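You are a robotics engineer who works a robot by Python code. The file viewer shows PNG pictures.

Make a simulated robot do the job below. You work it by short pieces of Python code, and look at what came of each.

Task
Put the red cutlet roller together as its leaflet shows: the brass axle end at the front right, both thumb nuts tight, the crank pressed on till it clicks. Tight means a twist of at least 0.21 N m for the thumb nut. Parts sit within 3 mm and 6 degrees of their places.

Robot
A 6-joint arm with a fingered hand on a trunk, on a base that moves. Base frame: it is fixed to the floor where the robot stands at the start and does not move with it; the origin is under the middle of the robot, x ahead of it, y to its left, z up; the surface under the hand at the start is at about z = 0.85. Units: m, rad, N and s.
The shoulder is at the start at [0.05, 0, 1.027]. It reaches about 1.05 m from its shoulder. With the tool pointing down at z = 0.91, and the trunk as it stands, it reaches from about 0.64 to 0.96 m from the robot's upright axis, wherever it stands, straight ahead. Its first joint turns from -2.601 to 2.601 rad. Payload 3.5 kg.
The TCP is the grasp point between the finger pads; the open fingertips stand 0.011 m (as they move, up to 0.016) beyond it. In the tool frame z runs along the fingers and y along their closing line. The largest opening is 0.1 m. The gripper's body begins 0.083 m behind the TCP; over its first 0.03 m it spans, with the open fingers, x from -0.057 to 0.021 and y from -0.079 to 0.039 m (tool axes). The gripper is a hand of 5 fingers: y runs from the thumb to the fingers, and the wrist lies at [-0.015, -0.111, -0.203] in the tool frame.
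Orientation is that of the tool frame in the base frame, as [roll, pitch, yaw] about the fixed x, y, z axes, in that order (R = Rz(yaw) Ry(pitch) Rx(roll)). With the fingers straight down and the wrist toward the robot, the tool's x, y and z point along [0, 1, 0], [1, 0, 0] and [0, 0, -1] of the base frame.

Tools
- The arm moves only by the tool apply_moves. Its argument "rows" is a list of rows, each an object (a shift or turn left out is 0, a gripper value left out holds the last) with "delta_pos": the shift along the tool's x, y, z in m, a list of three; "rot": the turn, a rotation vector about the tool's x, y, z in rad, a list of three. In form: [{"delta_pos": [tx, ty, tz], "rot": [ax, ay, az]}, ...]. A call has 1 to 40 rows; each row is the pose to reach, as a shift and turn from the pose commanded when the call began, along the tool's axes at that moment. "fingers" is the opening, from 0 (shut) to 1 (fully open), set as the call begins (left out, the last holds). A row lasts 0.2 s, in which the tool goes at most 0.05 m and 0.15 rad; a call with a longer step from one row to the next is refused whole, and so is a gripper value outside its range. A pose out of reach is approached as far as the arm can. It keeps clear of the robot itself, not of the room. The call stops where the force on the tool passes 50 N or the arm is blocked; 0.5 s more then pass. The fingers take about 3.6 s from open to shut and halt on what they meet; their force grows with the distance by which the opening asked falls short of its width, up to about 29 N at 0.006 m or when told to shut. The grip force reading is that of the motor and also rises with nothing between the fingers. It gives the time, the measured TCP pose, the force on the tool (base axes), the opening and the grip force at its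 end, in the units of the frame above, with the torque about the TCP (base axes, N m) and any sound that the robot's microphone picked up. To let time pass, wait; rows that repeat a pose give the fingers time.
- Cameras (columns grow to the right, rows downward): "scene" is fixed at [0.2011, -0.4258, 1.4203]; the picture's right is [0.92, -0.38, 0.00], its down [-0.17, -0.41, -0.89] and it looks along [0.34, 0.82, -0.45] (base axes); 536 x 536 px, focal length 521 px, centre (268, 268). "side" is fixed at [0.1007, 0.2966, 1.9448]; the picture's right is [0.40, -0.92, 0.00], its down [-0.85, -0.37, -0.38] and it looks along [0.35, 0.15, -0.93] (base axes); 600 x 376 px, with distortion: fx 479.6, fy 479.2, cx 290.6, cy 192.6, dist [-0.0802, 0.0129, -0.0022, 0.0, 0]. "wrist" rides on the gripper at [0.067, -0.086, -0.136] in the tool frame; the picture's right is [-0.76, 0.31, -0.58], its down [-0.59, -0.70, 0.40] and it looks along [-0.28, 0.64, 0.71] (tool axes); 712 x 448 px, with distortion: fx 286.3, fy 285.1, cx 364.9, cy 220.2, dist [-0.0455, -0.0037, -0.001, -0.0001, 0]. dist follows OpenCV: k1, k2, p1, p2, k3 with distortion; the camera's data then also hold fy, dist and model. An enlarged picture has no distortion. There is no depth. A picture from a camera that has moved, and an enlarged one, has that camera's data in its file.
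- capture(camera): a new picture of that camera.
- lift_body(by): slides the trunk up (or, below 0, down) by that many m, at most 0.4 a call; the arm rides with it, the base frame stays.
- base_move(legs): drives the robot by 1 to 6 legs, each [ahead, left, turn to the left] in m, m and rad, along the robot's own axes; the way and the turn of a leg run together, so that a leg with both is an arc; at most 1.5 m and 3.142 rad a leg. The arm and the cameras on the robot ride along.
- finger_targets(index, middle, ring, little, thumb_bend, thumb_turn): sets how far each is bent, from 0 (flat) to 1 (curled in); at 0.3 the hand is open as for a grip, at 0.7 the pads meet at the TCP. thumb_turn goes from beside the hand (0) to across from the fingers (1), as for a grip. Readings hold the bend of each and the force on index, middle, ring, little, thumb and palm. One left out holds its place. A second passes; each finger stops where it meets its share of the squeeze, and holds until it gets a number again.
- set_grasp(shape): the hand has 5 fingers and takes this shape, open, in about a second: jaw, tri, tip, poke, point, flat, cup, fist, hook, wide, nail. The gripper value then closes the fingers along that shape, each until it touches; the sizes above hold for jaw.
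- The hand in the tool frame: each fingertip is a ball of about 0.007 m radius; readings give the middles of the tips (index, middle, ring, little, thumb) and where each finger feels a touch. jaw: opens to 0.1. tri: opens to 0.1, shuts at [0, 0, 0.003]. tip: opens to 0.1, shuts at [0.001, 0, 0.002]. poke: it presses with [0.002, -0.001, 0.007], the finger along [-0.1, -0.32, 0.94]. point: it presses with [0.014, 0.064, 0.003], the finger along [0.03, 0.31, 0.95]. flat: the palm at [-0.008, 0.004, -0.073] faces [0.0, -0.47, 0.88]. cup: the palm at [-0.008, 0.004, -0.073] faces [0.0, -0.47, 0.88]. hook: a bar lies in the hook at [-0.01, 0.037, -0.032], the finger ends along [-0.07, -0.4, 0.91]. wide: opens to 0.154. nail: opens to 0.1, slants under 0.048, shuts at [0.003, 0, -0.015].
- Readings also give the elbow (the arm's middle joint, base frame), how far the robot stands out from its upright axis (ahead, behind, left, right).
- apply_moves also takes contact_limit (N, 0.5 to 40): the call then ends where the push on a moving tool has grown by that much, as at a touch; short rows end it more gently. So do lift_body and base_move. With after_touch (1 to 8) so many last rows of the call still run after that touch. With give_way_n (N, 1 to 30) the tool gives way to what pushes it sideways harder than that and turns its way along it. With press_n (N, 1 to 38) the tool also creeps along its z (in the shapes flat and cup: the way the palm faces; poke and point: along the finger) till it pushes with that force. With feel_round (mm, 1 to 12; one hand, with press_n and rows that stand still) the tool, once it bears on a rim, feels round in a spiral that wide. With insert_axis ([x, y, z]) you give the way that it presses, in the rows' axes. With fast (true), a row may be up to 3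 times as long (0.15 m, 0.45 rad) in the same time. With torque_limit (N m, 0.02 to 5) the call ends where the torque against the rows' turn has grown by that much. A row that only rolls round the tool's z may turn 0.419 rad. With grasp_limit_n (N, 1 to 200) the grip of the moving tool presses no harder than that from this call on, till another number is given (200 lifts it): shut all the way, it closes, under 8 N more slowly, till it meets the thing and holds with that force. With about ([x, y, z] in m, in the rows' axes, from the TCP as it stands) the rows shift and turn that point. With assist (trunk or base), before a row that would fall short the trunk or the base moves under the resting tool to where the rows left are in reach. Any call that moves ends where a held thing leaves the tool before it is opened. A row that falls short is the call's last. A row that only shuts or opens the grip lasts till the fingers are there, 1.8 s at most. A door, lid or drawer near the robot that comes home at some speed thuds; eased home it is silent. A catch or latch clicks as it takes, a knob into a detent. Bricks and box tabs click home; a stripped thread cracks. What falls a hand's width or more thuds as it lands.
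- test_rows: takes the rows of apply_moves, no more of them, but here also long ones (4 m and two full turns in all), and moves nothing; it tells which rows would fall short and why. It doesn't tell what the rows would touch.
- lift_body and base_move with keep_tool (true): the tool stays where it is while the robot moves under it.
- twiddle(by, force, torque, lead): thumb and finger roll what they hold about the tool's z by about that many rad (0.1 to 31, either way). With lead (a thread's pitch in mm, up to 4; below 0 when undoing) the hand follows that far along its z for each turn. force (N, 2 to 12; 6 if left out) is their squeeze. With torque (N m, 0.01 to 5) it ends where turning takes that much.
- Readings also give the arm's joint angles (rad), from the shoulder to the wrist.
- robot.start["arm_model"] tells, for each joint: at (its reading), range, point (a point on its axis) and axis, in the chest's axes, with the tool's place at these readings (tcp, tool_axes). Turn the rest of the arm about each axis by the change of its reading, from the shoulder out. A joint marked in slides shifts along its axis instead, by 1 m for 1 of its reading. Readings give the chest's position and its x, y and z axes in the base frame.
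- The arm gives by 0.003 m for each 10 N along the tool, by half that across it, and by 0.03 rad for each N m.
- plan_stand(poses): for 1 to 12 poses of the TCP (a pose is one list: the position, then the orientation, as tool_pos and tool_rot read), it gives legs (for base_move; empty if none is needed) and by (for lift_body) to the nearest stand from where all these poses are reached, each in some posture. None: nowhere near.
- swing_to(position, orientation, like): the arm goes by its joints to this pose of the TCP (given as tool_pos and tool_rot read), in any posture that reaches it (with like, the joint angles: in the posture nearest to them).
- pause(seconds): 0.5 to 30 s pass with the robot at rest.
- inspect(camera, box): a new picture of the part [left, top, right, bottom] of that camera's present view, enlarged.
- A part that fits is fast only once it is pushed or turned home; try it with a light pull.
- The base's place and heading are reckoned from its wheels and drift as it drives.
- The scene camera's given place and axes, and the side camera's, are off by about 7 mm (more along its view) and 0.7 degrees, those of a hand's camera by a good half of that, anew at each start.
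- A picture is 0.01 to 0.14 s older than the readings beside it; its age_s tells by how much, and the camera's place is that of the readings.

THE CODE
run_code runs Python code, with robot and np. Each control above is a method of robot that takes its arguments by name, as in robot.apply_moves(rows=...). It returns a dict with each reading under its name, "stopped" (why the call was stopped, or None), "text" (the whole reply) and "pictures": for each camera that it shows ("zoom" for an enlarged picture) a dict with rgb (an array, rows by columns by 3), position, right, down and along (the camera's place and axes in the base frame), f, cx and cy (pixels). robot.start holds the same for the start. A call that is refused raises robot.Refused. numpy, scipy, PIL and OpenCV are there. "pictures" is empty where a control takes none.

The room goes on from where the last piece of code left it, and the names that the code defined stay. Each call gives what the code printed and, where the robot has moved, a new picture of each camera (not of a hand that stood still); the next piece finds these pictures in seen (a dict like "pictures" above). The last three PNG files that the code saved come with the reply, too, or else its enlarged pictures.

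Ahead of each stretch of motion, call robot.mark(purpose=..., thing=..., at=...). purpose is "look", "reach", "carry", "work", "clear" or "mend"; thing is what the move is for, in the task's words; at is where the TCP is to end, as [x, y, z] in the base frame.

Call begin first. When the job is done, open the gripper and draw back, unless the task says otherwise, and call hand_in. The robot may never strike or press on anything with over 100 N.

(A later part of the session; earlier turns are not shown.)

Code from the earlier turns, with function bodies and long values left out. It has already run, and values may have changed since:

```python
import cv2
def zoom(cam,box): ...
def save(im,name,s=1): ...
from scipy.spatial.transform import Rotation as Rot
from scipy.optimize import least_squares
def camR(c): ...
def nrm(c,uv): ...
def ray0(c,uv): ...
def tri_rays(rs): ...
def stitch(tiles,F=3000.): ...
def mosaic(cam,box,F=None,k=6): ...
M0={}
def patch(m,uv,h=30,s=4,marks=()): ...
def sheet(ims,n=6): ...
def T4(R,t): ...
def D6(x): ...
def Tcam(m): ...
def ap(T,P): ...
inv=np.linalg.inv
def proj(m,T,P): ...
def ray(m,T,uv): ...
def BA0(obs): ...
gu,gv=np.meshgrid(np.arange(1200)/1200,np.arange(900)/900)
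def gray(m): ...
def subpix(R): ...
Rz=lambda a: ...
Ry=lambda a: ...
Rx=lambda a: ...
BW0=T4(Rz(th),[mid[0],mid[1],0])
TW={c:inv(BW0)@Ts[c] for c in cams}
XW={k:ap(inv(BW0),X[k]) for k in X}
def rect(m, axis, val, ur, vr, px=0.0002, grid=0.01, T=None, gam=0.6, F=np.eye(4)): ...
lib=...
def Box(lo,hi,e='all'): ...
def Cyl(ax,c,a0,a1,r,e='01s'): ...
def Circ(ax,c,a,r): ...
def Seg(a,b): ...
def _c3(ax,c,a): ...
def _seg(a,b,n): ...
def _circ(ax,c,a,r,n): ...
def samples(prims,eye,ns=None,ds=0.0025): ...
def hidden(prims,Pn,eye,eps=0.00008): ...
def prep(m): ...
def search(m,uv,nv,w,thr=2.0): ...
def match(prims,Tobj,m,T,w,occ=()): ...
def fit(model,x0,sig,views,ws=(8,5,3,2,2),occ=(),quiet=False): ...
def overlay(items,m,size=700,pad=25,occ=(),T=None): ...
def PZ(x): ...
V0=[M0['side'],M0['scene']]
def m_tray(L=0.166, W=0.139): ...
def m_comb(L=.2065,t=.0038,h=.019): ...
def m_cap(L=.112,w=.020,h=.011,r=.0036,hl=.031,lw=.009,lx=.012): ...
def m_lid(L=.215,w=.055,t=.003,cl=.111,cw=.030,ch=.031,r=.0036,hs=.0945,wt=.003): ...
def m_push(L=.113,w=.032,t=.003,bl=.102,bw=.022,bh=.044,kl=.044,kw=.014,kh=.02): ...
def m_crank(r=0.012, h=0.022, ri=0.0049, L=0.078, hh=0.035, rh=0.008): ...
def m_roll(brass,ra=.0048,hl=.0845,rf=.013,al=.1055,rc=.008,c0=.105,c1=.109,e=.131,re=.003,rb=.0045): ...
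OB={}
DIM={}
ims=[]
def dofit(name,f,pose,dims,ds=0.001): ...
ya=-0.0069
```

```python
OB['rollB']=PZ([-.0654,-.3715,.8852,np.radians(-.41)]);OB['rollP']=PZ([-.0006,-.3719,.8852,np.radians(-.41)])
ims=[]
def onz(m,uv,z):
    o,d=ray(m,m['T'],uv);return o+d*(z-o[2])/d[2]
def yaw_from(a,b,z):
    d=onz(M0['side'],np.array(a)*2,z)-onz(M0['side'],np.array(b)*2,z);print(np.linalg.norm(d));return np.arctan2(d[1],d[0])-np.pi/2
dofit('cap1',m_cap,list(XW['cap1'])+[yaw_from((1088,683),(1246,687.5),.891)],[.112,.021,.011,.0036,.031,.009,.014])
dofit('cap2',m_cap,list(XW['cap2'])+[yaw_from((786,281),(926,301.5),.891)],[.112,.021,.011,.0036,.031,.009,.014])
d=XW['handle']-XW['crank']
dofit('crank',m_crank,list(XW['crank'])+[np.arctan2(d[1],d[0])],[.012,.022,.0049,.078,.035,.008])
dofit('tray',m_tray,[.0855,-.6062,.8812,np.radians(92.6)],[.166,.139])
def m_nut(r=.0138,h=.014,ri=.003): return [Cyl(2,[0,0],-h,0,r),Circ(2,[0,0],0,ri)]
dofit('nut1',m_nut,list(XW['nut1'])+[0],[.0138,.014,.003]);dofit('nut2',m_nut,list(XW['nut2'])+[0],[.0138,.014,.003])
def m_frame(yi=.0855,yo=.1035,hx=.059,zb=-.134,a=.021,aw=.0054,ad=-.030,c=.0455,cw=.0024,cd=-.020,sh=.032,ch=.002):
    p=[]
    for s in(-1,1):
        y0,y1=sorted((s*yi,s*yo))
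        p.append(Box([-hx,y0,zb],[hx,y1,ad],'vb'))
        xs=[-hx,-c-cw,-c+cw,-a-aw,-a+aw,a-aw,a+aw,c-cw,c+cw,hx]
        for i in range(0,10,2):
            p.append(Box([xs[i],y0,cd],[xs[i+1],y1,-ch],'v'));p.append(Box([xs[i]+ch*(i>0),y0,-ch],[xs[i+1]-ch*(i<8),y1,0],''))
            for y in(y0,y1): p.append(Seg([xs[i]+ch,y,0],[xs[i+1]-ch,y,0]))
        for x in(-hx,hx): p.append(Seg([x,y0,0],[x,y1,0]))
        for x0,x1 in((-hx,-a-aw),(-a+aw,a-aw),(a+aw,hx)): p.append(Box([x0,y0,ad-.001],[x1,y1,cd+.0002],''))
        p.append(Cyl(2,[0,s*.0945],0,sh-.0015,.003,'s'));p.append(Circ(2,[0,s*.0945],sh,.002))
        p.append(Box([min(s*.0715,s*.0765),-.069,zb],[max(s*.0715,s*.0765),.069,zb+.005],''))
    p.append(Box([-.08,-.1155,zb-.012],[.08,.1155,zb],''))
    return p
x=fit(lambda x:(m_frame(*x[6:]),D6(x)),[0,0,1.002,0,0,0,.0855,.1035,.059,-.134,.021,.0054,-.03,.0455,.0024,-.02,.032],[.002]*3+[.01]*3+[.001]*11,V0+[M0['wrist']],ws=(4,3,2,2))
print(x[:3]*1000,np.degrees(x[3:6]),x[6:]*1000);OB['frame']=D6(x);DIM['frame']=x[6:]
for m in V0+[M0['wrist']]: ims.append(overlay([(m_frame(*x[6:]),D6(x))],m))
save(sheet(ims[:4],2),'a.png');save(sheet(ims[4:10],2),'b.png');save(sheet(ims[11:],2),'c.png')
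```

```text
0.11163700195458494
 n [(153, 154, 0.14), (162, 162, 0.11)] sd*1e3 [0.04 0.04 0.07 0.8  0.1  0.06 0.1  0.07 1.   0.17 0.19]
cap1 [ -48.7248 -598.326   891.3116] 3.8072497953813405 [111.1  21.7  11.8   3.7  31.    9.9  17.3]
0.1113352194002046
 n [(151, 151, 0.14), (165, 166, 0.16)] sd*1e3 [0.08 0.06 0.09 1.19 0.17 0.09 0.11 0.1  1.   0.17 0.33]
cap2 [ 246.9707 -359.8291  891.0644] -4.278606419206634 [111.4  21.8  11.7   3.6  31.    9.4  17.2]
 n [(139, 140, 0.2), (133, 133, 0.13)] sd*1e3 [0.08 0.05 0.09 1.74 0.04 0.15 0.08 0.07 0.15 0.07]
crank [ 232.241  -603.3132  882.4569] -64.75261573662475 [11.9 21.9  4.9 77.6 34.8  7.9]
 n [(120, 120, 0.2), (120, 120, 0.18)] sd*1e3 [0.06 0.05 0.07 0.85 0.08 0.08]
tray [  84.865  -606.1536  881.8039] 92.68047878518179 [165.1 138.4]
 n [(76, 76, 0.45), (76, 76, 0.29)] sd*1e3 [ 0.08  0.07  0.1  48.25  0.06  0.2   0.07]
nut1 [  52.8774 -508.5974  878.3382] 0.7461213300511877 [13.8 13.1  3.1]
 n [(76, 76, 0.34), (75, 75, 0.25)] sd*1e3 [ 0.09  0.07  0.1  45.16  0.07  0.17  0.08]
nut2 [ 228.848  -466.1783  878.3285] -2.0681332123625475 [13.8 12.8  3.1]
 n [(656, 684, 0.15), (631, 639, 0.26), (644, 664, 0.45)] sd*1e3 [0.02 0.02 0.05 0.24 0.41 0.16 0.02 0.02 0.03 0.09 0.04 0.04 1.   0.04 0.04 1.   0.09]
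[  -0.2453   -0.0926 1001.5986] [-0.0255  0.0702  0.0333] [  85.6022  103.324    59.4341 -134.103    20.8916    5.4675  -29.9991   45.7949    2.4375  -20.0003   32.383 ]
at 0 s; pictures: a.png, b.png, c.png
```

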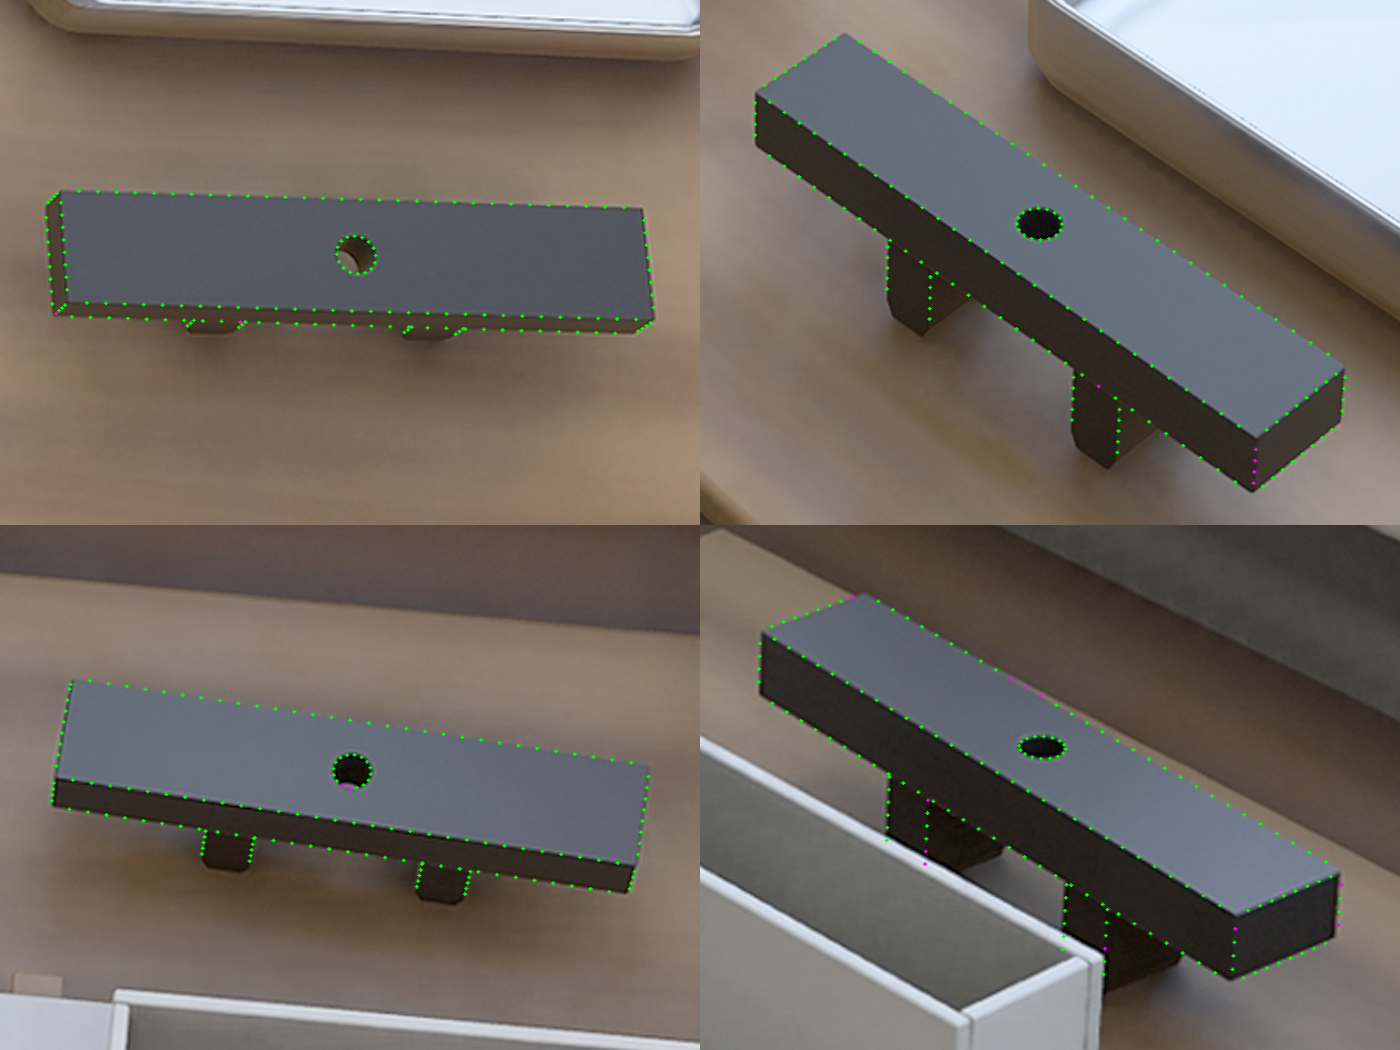

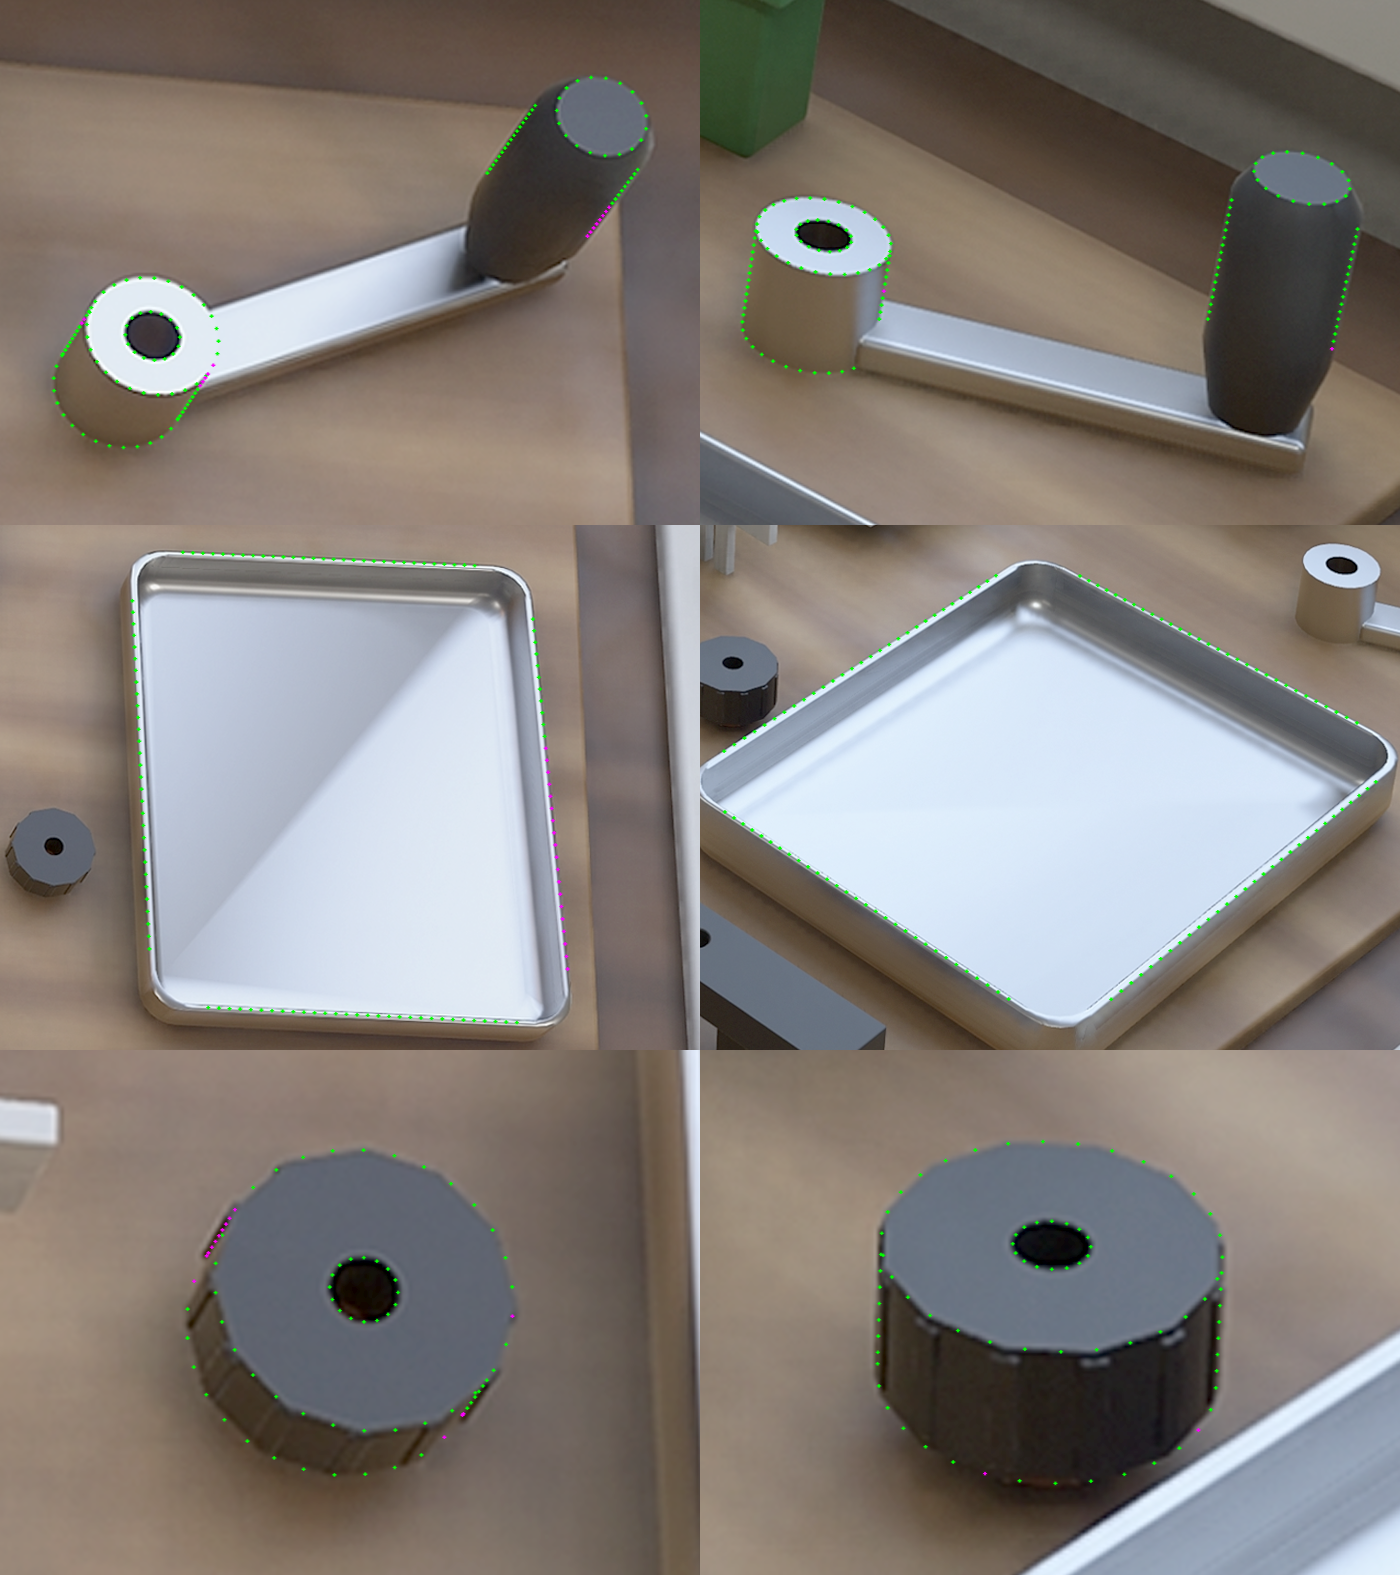

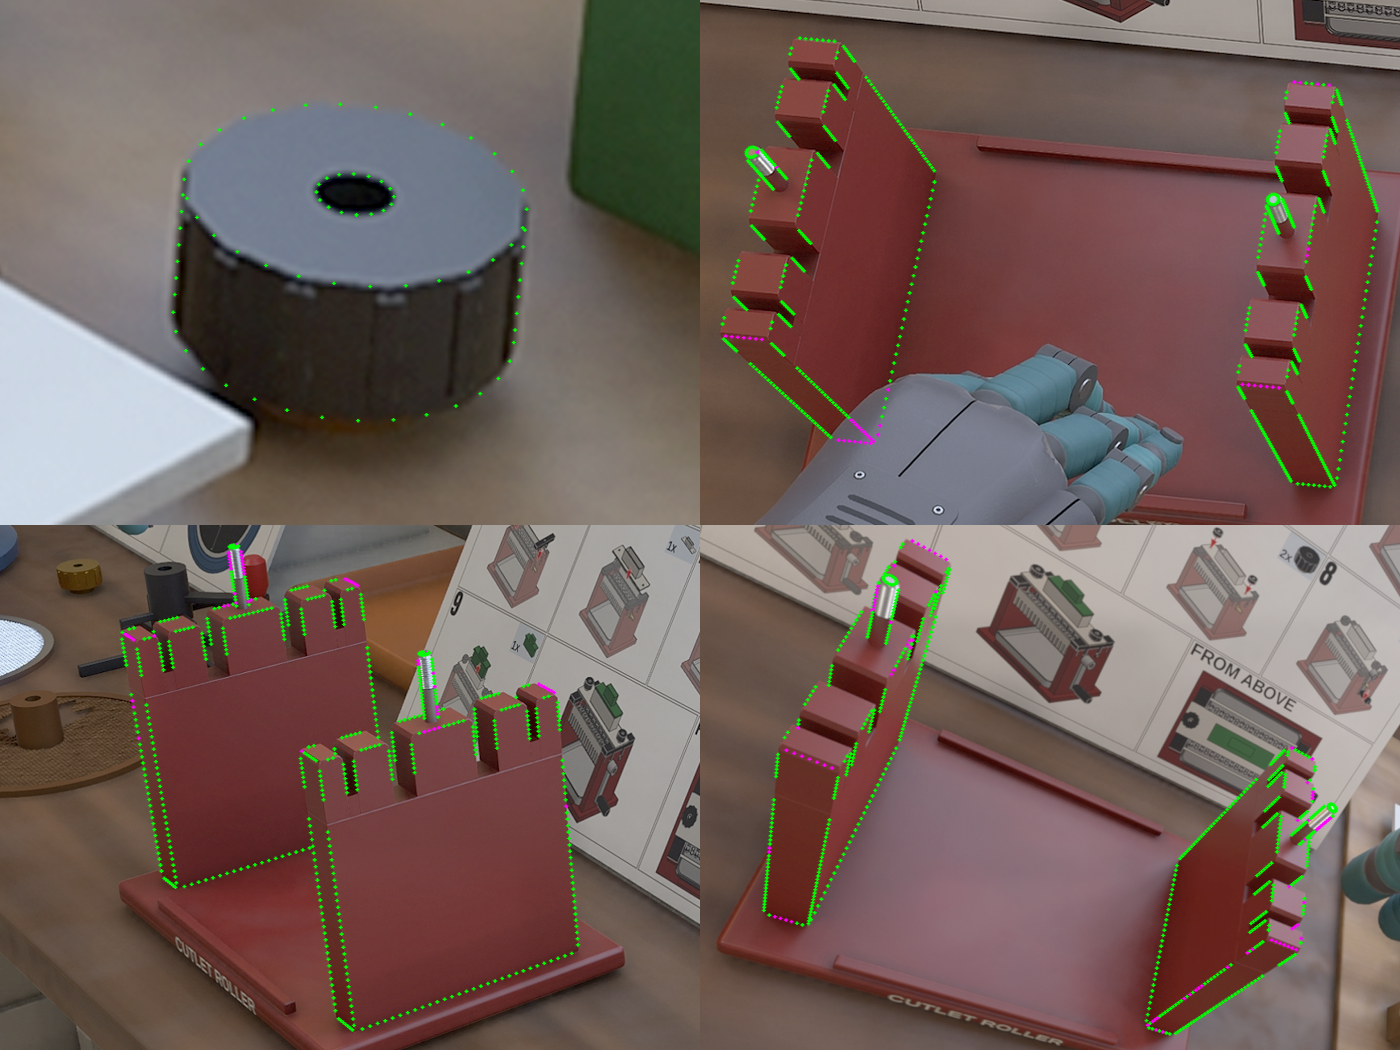

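```python
def tool(r): return T4(Rot.from_euler('xyz',r['tool_rot']).as_matrix(),r['tool_pos'])
H0={'side':mosaic('side',[30,215,230,376],k=4),'scene':mosaic('scene',[0,60,134,230],k=4)}
for c in H0: H0[c]['T']=TW[c]
Tt=inv(BW0)@tool(robot.start)
def mark_pts(m,Pw,s=1):
    im=(255*(m['rgb']/255.)**.65).astype(np.uint8);im=cv2.resize(im,None,fx=s,fy=s,interpolation=cv2.INTER_AREA if s<1 else cv2.INTER_CUBIC)
    for i,p in enumerate(proj(m,m['T'],Pw)*s):
        cv2.drawMarker(im,(int(p[0]),int(p[1])),(255,255,0),cv2.MARKER_CROSS,10,1);cv2.putText(im,str(i),(int(p[0])+4,int(p[1])-4),0,.4,(255,255,0),1)
    return im
hp=np.array(list(robot.start['fingertips'])+[[0,0,0],[.067,-.086,-.136],[-.015,-.111,-.203]])
save(mark_pts(H0['side'],ap(Tt,hp),1.4),'a.png');save(mark_pts(H0['scene'],ap(Tt,hp),1.4),'b.png')
print(inv(tool(robot.start))@Tcam(robot.start['pictures']['wrist']))
print(repr(robot.start['tool_pos']),repr(robot.start['tool_rot']),[a for a in dir(robot) if not a.startswith('_')])
```

```text
[[-0.7574 -0.5879 -0.2841  0.066 ]
 [ 0.3057 -0.7038  0.6413 -0.0852]
 [-0.5769  0.3989  0.7128 -0.135 ]
 [ 0.      0.      0.      1.    ]]
[0.1914, 0.591, 1.117] [3.141, 0.0, 1.571] ['Refused', 'start']
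at 0 s; pictures: a.png, b.png
```

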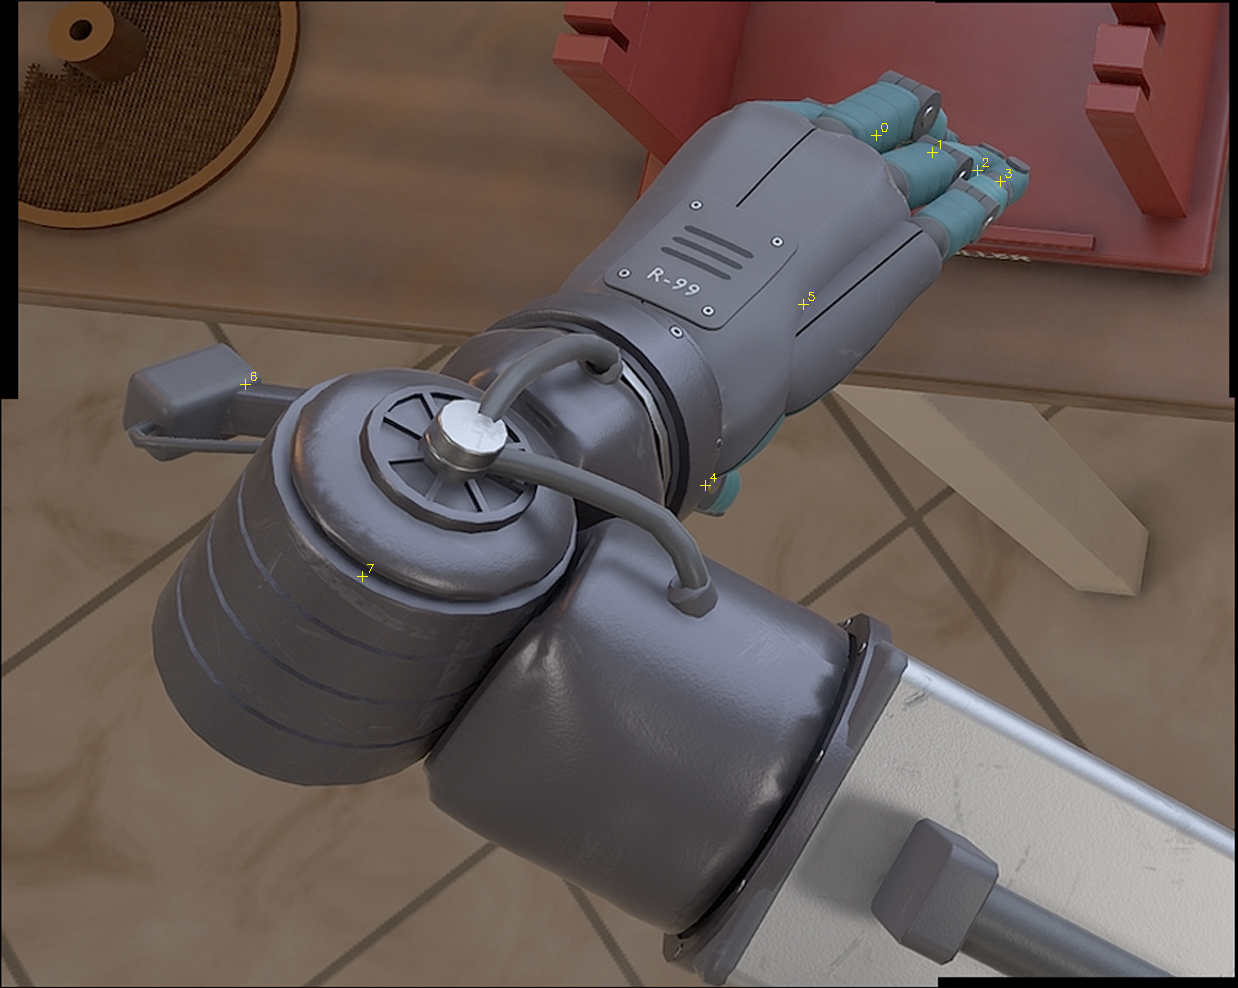

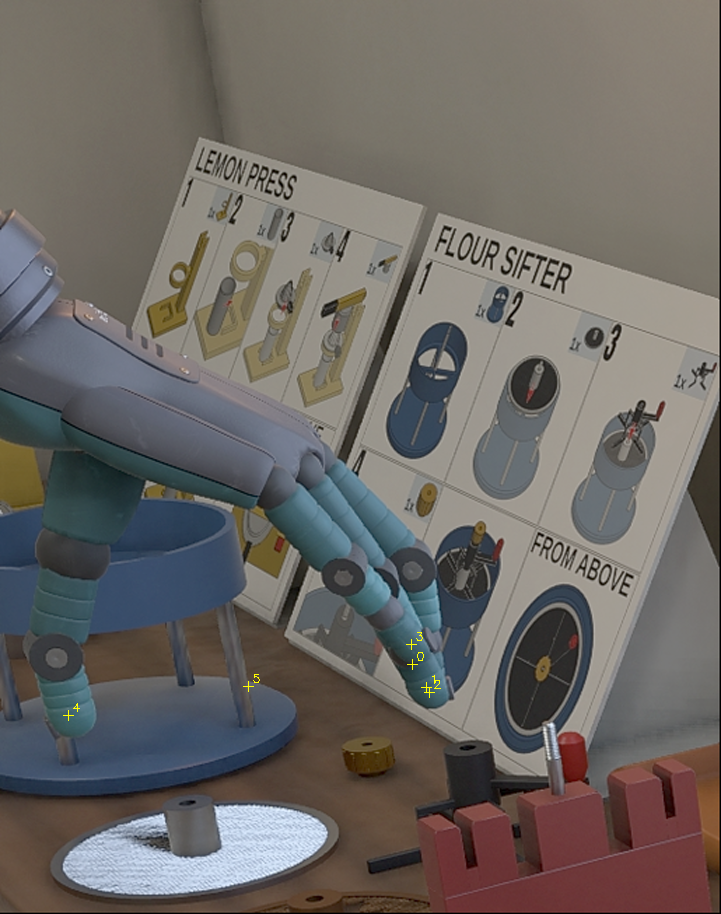

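```python
AM=robot.start['arm_model']
q_at=np.array(AM['at']);q_rng=np.array(AM['range'])
def fk(q):
    T=np.eye(4)
    for i in range(7):
        a=np.array(AM['axis'][i]);n=np.linalg.norm(a)
        if n==0: continue
        a=a/n;p=np.array(AM['point'][i]);d=q[i]-q_at[i]
        if AM['slides'][i]: T=T@T4(np.eye(3),a*d)
        else:
            R=Rot.from_rotvec(a*d).as_matrix();T=T@T4(R,p-R@p)
    u,s,vt=np.linalg.svd(np.array(AM['tool_axes']).T)
    return T@T4(u@vt,AM['tcp'])
def perr(A,B): return np.r_[A[:3,3]-B[:3,3],Rot.from_matrix(A[:3,:3]@B[:3,:3].T).as_rotvec()]
idx=[0,1,3,4,5,6]
def ik(T,q0):
    q=np.array(q0,float)
    for it in range(60):
        F=fk(q);e=perr(T,F)
        if np.abs(e).max()<1e-5: break
        J=np.array([perr(fk(q+1e-5*np.eye(7)[i]),F)/1e-5 for i in idx]).T
        dq=np.linalg.solve(J.T@J+1e-5*np.eye(6),J.T@e);q[idx]+=dq*min(1,0.4/np.abs(dq).max())
    return q
R0=np.array([[0,1,0],[1,0,0],[0,0,-1.]])
def TP(p,psi=0,tilt=0,roll=0):
    # psi: heading of tool y (deg); tilt>0: hand leans toward tool +y (wrist more over the TCP)
    return T4(Rz(np.radians(psi))@Ry(np.radians(tilt))@Rx(np.radians(roll))@R0,p)
KP={'tray':TP([.085,-.606,.86],-87.3),'trayUp':TP([.085,-.606,.95],-87.3),'trayOver':TP([0,0,1.05]),'trayIn':TP([0,0,.87]),
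'rollB':TP([-.065,-.372,.885]),'rollP':TP([0,-.372,.885]),'rollOver':TP([.021,0,1.07]),'comb2':TP([.103,-.372,.895]),'combOver':TP([.046,0,1.08]),
'cap1':TP([-.049,-.598,.886],3.8),'cap2':TP([.247,-.36,.886],-4.3),'cap2up':TP([.247,-.36,.94],-4.3),'capL':TP([0,.0945,1.07],90),'capR':TP([0,-.0945,1.07],90),
'lid':TP([.173,-.373,.895]),'nut1':TP([.053,-.509,.872]),'nut2':TP([.229,-.466,.872]),'nutL':TP([0,.0945,1.06],20),'crank':TP([.232,-.603,.872],25),'crankOn':TP([-.021,-.125,.977],0,0,90),'crankPre':TP([-.021,-.16,.977],0,0,90),'push':TP([.277,-.511,.915]),'pushOver':TP([0,0,1.12])}
wr=np.array([-.0156,-.1107,-.2031]);ha=np.array([0,.6,.8])
def feas(T,s):
    d=ap(T,wr)-s;L=np.linalg.norm(d,axis=-1);e=np.arcsin(d[...,2]/L);b=np.arccos((d@(T[:3,:3]@ha))/L)
    return (L>.492)&(L<.80)&(e<.8)&(e>-.85)&(b<1.95)&(b>.25)
zs=np.arange(.6,1.2,.01)
for sx,sy in[(-.474,-.558),(-.56,-.50),(-.60,-.50),(-.60,-.42),(-.62,-.45),(-.62,-.38),(-.58,-.40),(-.6,-.56)]:
    S=np.c_[np.full_like(zs,sx),np.full_like(zs,sy),zs];out=[]
    for k,T in KP.items():
        f=feas(T,S);out.append('%s %s'%(k,'%.2f-%.2f%s'%(zs[f][0],zs[f][-1],'*' if (np.diff(np.where(f)[0])>1).any() else '') if f.any() else 'NONE'))
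    print(sx,sy,', '.join(out))
```

```text
-0.474 -0.558 tray 0.82-1.19, trayUp 0.91-1.19, trayOver 0.80-1.19, trayIn 0.62-1.19, rollB NONE, rollP 0.68-0.80, rollOver 0.83-1.19, comb2 0.60-1.19, combOver 0.87-1.19, cap1 NONE, cap2 0.61-1.19, cap2up 0.67-1.19, capL 0.95-1.19, capR 0.75-1.19, lid 0.60-1.19, nut1 0.65-0.81, nut2 0.60-1.19, nutL 0.90-1.19, crank 0.60-1.19, crankOn 0.60-0.69, crankPre 0.60-0.66, push 0.64-1.19, pushOver 0.87-1.19
-0.56 -0.5 tray 0.72-1.19, trayUp 0.81-1.19, trayOver 0.81-1.19, trayIn 0.63-1.19, rollB 0.68-0.80, rollP 0.62-0.92, rollOver 0.85-1.19, comb2 0.60-1.19, combOver 0.89-1.19, cap1 0.66-0.83, cap2 0.72-1.19, cap2up 0.78-1.19, capL 1.00-1.19, capR 0.81-1.19, lid 0.61-1.19, nut1 0.60-1.19, nut2 0.66-1.19, nutL 0.90-1.19, crank 0.73-1.19, crankOn 0.60-1.19*, crankPre 0.60-1.19*, push 0.79-1.19, pushOver 0.88-1.19
-0.6 -0.5 tray 0.69-1.19, trayUp 0.78-1.19, trayOver 0.85-1.19, trayIn 0.67-1.19, rollB 0.64-0.86, rollP 0.60-1.19, rollOver 0.90-1.19, comb2 0.60-1.19, combOver 0.94-1.19, cap1 0.62-0.90, cap2 0.81-1.19, cap2up 0.86-1.19, capL 1.11-1.19, capR 0.86-1.19, lid 0.67-1.19, nut1 0.60-1.19, nut2 0.73-1.19, nutL 0.96-1.19, crank 0.82-1.19, crankOn 0.60-1.19, crankPre 0.60-1.19*, push 0.89-1.19, pushOver 0.92-1.19
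-0.6 -0.42 tray 0.63-1.19, trayUp 0.72-1.19, trayOver 0.77-1.19, trayIn 0.60-1.19, rollB 0.65-0.84, rollP 0.60-1.19*, rollOver 0.81-1.19, comb2 0.60-1.19, combOver 0.85-1.19, cap1 0.60-1.19*, cap2 0.78-1.19, cap2up 0.84-1.19, capL 0.97-1.19, capR 0.81-1.19, lid 0.66-1.19, nut1 0.60-1.19, nut2 0.73-1.19, nutL 0.85-1.19, crank 0.89-1.19, crankOn 0.60-1.19*, crankPre 0.60-1.19*, push 0.92-1.19, pushOver 0.84-1.19
-0.62 -0.45 tray 0.66-1.19, trayUp 0.75-1.19, trayOver 0.82-1.19, trayIn 0.64-1.19, rollB 0.63-0.88, rollP 0.60-1.19, rollOver 0.87-1.19, comb2 0.60-1.19, combOver 0.91-1.19, cap1 0.60-1.19, cap2 0.84-1.19, cap2up 0.90-1.19, capL 1.06-1.19, capR 0.86-1.19, lid 0.69-1.19, nut1 0.60-1.19, nut2 0.77-1.19, nutL 0.91-1.19, crank 0.94-1.19, crankOn 0.60-1.19, crankPre 0.60-1.19, push 1.00-1.19, pushOver 0.89-1.19
-0.62 -0.38 tray 0.67-1.19, trayUp 0.76-1.19, trayOver 0.76-1.19, trayIn 0.60-1.19, rollB 0.64-0.87, rollP 0.60-1.19, rollOver 0.80-1.19, comb2 0.60-1.19, combOver 0.84-1.19, cap1 0.60-1.19, cap2 0.83-1.19, cap2up 0.89-1.19, capL 0.96-1.19, capR 0.82-1.19, lid 0.69-1.19, nut1 0.60-1.19, nut2 0.79-1.19, nutL 0.83-1.19, crank NONE, crankOn 0.60-1.19*, crankPre 0.60-1.19*, push 1.11-1.13, pushOver 0.83-1.19
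-0.58 -0.4 tray 0.60-1.19, trayUp 0.69-1.19, trayOver 0.74-1.19, trayIn 0.60-1.19, rollB 0.68-0.80, rollP 0.61-0.94, rollOver 0.78-1.19, comb2 0.60-1.19, combOver 0.81-1.19, cap1 0.60-0.96, cap2 0.74-1.19, cap2up 0.79-1.19, capL 0.91-1.19, capR 0.78-1.19, lid 0.63-1.19, nut1 0.60-1.19, nut2 0.70-1.19, nutL 0.81-1.19, crank 0.85-1.19, crankOn 0.60-1.19*, crankPre 0.60-1.19*, push 0.86-1.19, pushOver 0.81-1.19
-0.6 -0.56 tray 0.75-1.19, trayUp 0.84-1.19, trayOver 0.94-1.19, trayIn 0.76-1.19, rollB 0.62-0.90, rollP 0.60-1.19, rollOver 0.99-1.19, comb2 0.60-1.19, combOver 1.05-1.19, cap1 0.64-0.88, cap2 0.85-1.19, cap2up 0.90-1.19, capL NONE, capR 0.91-1.19, lid 0.69-1.19, nut1 0.60-1.19, nut2 0.74-1.19, nutL 1.11-1.19, crank 0.79-1.19, crankOn 0.60-1.19, crankPre 0.60-1.19, push 0.90-1.19, pushOver 1.01-1.19
at 0 s; pictures: none, as the robot has not moved
```

```python
def m_frame(yi=.0856,yo=.1034,hx=.0594,zb=-.134,a=.0209,aw=.0054,ad=-.030,c=.0458,cw=.0024,cd=-.020,sh=.0324,ch=.002):
    p=[]
    for s in(-1,1):
        y0,y1=sorted((s*yi,s*yo))
        p.append(Box([-hx,y0,zb],[hx,y1,ad],'vb'))
        xs=[-hx,-c-cw,-c+cw,-a-aw,-a+aw,a-aw,a+aw,c-cw,c+cw,hx]
        for i in range(0,10,2):
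            p.append(Box([xs[i],y0,cd],[xs[i+1],y1,-ch],'v'));p.append(Box([xs[i]+ch,y0,-ch],[xs[i+1]-ch,y1,0],''))
            for y in(y0,y1): p.append(Seg([xs[i]+ch,y,0],[xs[i+1]-ch,y,0]))
        for x0,x1 in((-hx,-a-aw),(-a+aw,a-aw),(a+aw,hx)): p.append(Box([x0,y0,ad-.001],[x1,y1,cd+.0002],''))
        p.append(Cyl(2,[0,s*.0945],0,sh-.0015,.003,'s'));p.append(Circ(2,[0,s*.0945],sh,.002))
        p.append(Box([min(s*.0715,s*.0765),-.069,zb],[max(s*.0715,s*.0765),.069,zb+.005],''))
    p.append(Box([-.08,-.1155,zb-.012],[.08,.1155,zb],''))
    return p
x=fit(lambda x:(m_frame(),D6(x)),[0,0,1.0016,0,0,0],[.002]*3+[.0003,.0003,.01],V0,ws=(3,2,2));print(x[:3]*1000,np.degrees(x[3:]));OB['frame']=D6(x)
MD={'frame':m_frame(),'tray':m_tray(*DIM['tray']),'rollB':m_roll(True,.005,.0845,.0129,.1053,.0084,.1055,.1092,.1304,.0034,.0046),'rollP':m_roll(False,.005,.0845,.0129,.1053),
'comb1':m_comb(.2067,.0038,.019),'comb2':m_comb(.2067,.0038,.019),'lid':m_lid(*DIM['lid']),'push':m_push(*DIM['push']),'cap1':m_cap(*DIM['cap1']),'cap2':m_cap(*DIM['cap1']),'crank':m_crank(*DIM['crank']),'nut1':m_nut(*DIM['nut1']),'nut2':m_nut(*DIM['nut1'])}
def m_board(a=.2035,b=.2333): return [Seg([a,-b,0],[a,b,0]),Seg([-a,b,0],[a,b,0]),Seg([-a,-b,0],[a,-b,0]),Seg([-a,-b,0],[-a,b,0])]
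LOG=[]
def show(r):
    global last
    last=r;LOG.append({k:v for k,v in r.items() if k!='pictures'})
    T=inv(BW)@tool(r);e=Rot.from_matrix(T[:3,:3]@R0.T).as_euler('ZYX',degrees=True)
    print('t',r['time_s'],'stop:',r['stopped'],'| W',np.round(T[:3,3]*1000,1),'psi,tilt,roll',np.round(e,2),'F_W',np.round(BW[:3,:3].T@r['force'],1),'Tq_W',np.round(BW[:3,:3].T@r['wrist_torque'],3),'open',r['opening'],'gf',r['grasp_force'],'ff',r['finger forces'])
    skip=('time_s','tool_pos','tool_rot','force','wrist_torque','opening','grasp_force','shape','bend','finger forces','fingertips','joint angles','elbow','trunk travel','robot x','stands out','chest')
    for l in r['text'].split('\n'):
        if not l.startswith(skip) and l.strip(): print('   >',l)
    return r
BW=BW0.copy()
robot.mark(purpose='reach',thing='tray',at=list(map(float,ap(BW,[.085,-.606,.86]))))
r=show(robot.base_move(legs=[[-0.168,0.08,0]]))
print(r['text'])
for c,v in r['pictures'].items(): print(c,{a:b for a,b in v.items() if a in('position','along')})
```

```text
n [(639, 656, 0.17), (610, 611, 0.23)] sd*1e3 [0.03 0.03 0.05 0.2  0.24 0.17]
[  -0.2548   -0.0361 1001.4292] [0.0071 0.0129 0.0173]
t 1.9 stop: None | W [-297.5   84.9 1116. ] psi,tilt,roll [-17.94  -0.03  -0.11] F_W [-0.9 -0.1  0.2] Tq_W [-0.01   0.003  0.02 ] open 0.1 gf 0.0 ff [0.1, 0.1, 0.1, 0.1, 0.1, 0.1]
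time_s: 1.9
tool_pos: [0.0233, 0.6657, 1.116]
tool_rot: [3.141, 0.002, 1.569]
force: [-0.8, -0.4, 0.2]
wrist_torque: [-0.01, 0.0, 0.02]
opening: 0.1
grasp_force: 0.0
shape: jaw
bend: [0.3, 0.3, 0.3, 0.3, 0.3, 0.98]
finger forces: [0.1, 0.1, 0.1, 0.1, 0.1, 0.1]
fingertips: [[0.0052, 0.0544, 0.0002], [-0.0115, 0.0572, 0.004], [-0.028, 0.057, 0.0007], [-0.0427, 0.0531, -0.0211], [0.0005, -0.0579, 0.003]]
joint angles: [-1.513, 2.044, 0.0, 0.164, -0.691, -1.911, 1.23]
elbow: [-0.0921, 0.5591, 1.2773]
trunk travel left (down, up): [-0.522, 0.188]
robot x, y, heading: [-0.1666, 0.074, -0.001]
stands out: [0.31, 0.342, 0.675, 0.31]
chest position: [-0.1705, 0.0789, 1.0265]
chest axes: [[1.0, -0.0013, 0.0019], [0.0013, 1.0, -0.002], [-0.0019, 0.002, 1.0]]
at 2 s; pictures: scene, wrist, side
```

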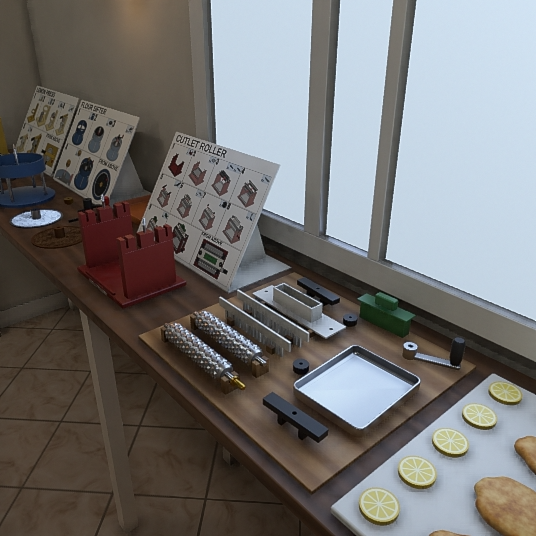

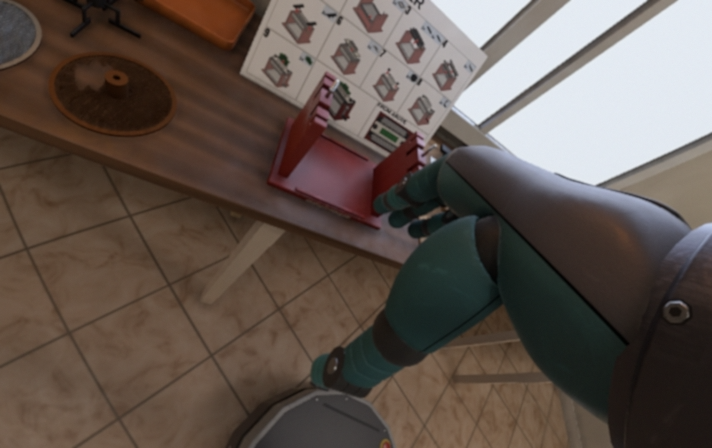

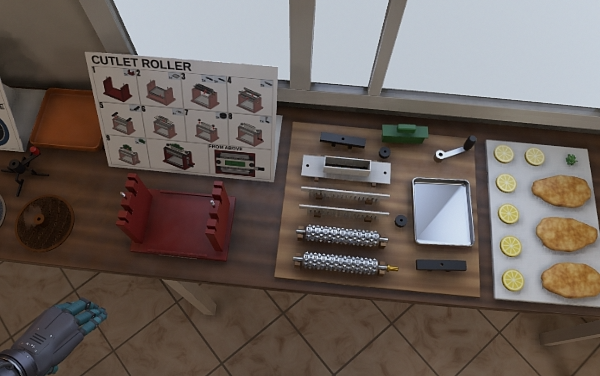

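```python
for c,v in seen.items(): print(c,{a:b for a,b in v.items() if a in('position','along')})
print(inv(tool(last))@Tcam(seen['wrist']))
# leaflet plane in W
Lp=np.array([XW[k] for k in XW if k[0]=='L']);c0=Lp.mean(0);nL=np.linalg.svd(Lp-c0)[2][2];print('plane rms',np.std((Lp-c0)@nL))
pl=lambda p:p-nL*((p-c0)@nL)
Lo=pl(XW['leafBL']);Lx=pl(XW['leafBR'])-Lo;Ly=pl(XW['leafTL'])-Lo
LG=Lo+gu[...,None]*Lx+gv[...,None]*Ly
def leafwarp(m,T,bl=1.5):
    uv=proj(m,T,LG).astype(np.float32);uv[((LG-T[:3,3])@T[:3,2])<0.02]=-10
    return cv2.GaussianBlur(cv2.remap(gray(m),uv[...,0]-.5,uv[...,1]-.5,cv2.INTER_CUBIC),(0,0),bl)
Lref=leafwarp(M0['side'],TW['side'],1.8)
def leafmatch(m,T,w=25):
    Wm=leafwarp(m,T);Pw=[];Q=[]
    for y in range(70,840,70):
        for x in range(70,1140,70):
            t=Lref[y-35:y+36,x-35:x+36]
            if t.std()<8: continue
            S=Wm[y-35-w:y+36+w,x-35-w:x+36+w]
            if S.min()<1: continue
            mx,d=subpix(cv2.matchTemplate(S,t,cv2.TM_CCOEFF_NORMED))
            if mx>0.93:
                d=d-w;Pw.append(Lo+x/1200*Lx+y/900*Ly);Q.append(proj(m,T,Lo+(x+d[0])/1200*Lx+(y+d[1])/900*Ly))
    return np.array(Pw).reshape(-1,3),np.array(Q).reshape(-1,2)
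x=fit(lambda x:(m_board(*x[4:]),PZ(x)),[.097,-.4622,.8598,-.007,.2035,.2333],[.002,.002,.001,.01,.002,.002],V0,ws=(5,3,2,2),occ=[(MD[k],OB[k]) for k in MD]);print(x)
OB['board']=PZ(x);MD['board']=m_board(*x[4:])
STATIC=['frame','tray','rollB','rollP','comb1','comb2','lid','push','cap1','cap2','crank','nut1','nut2']
def handmask(m):
    # hand body in the wrist picture (raw pixel polygon)
    c=robot.start['pictures']['wrist']
    poly=[(438,160),(460,140),(500,142),(560,168),(660,195),(712,215),(712,448),(520,448),(490,300),(440,200)]
    n=np.array([nrm(c,p) for p in poly])*m['f']+[m['cx'],m['cy']]
    mk=np.zeros(m['rgb'].shape[:2],np.uint8);cv2.fillPoly(mk,[n.astype(np.int32)],1)
    mk|=cv2.dilate((m['rgb'].max(2)==0).astype(np.uint8),np.ones((9,9)));m['mask']=mk
def campose(m,T0,ws=(14,9,6,4,3,2),names=None,occ=(),leaf=True):
    names=names or STATIC;T=T0.copy();z=np.zeros(6)
    if 'mask' not in m: handmask(m)
    Pl,Q=leafmatch(m,T) if leaf else(np.zeros((0,3)),np.zeros((0,2)))
    if len(Pl)>12:
        z=least_squares(lambda z:np.r_[(proj(m,T0@D6(z),Pl)-Q).ravel(),z/[.005,.005,.005,.01,.01,.01]],z,loss='cauchy',f_scale=3,x_scale=.01).x;T=T0@D6(z);Pl,Q=leafmatch(m,T,6);ws=ws[2:]
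    for w in ws:
        A=[];Qq=[];N=[];cnt={}
        for k in names:
            a=match(MD[k],OB[k],m,T,w,[(MD[j],OB[j]) for j in names if j!=k]+list(occ));o=a['ok']
            A.append(ap(OB[k],a['P'][o]));Qq.append(a['q'][o]);N.append(a['nv'][o])
            if o.sum(): cnt[k]=(int(o.sum()),round(float(np.median(np.abs(a['off'][o]))),2))
        A=np.vstack(A);Qq=np.vstack(Qq);N=np.vstack(N)
        s=least_squares(lambda z:np.r_[((proj(m,T0@D6(z),A)-Qq)*N).sum(1),2*(proj(m,T0@D6(z),Pl)-Q).ravel(),z/[.005,.005,.005,.01,.01,.01]],z,loss='cauchy',f_scale=max(.6,w/4),x_scale=.01)
        z=s.x;T=T0@D6(z)
    print(' campose leaf',len(Pl),cnt,'d',np.round(z*1000,1),'sd',np.round(np.sqrt(np.diag(inv(s.jac.T@s.jac+1e-6*np.eye(6))))*1000,2))
    m['T']=T;return T
T00=campose(M0['wrist'],TW['wrist'])
dX=inv(inv(BW0)@Tcam(M0['wrist']))@T00   # mount error estimate
w1=mosaic('wrist',[230,0,490,240],k=4)
T1=campose(w1,inv(BW0)@Tcam(w1)@dX)
BW1=Tcam(w1)@dX@inv(T1);print(perr(inv(BW1)@tool(last),inv(BW0)@tool(last))*1000)
save(overlay([(MD['frame'],OB['frame'])],w1,900),'a.png')
H1=mosaic('side',[0,290,120,376]);H1['T']=TW['side'];save(H1,'b.png',1.5)
M1=mosaic('side',[105,165,250,270]);M1['T']=TW['side'];save(M1,'c.png',1)
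```

```text
scene {'position': array([ 0.2011, -0.4258,  1.4203]), 'along': array([ 0.3438,  0.8248, -0.449 ])}
wrist {'position': array([-0.0628,  0.7333,  1.2512]), 'along': array([ 0.6431, -0.286 , -0.7105])}
side {'position': array([0.1007, 0.2966, 1.9448]), 'along': array([ 0.348 ,  0.1502, -0.9254])}
[[-0.7565 -0.5894 -0.2834  0.0672]
 [ 0.306  -0.7019  0.6431 -0.0861]
 [-0.578   0.3998  0.7114 -0.1354]
 [ 0.      0.      0.      1.    ]]
plane rms 5.1980669005987056e-05
 n [(110, 110, 0.3), (105, 105, 0.2)] sd*1e3 [0.08 0.06 0.08 0.28 0.06 0.06]
[ 0.0971 -0.4624  0.86   -0.0076  0.2034  0.2334]
 campose leaf 105 {'frame': (631, 0.41), 'rollP': (48, 0.66), 'comb1': (11, 0.33), 'comb2': (12, 0.6), 'lid': (57, 0.37), 'cap2': (70, 0.53)} d [-0.4  0.6 -0.   0.9  0.5  0.8] sd [0.11 0.14 0.07 0.29 0.21 0.2 ]
 campose leaf 111 {'frame': (529, 0.41), 'rollP': (7, 1.41), 'comb1': (5, 0.78), 'comb2': (5, 0.55), 'lid': (35, 0.47), 'cap2': (38, 0.68)} d [-2.3 -1.9 -0.5  1.2 -1.5  0.8] sd [0.21 0.25 0.18 0.44 0.31 0.24]
[ 1.3517  3.0586 -0.327   1.7484 -0.8992  0.7029]
at 2 s; pictures: a.png, b.png, c.png
```

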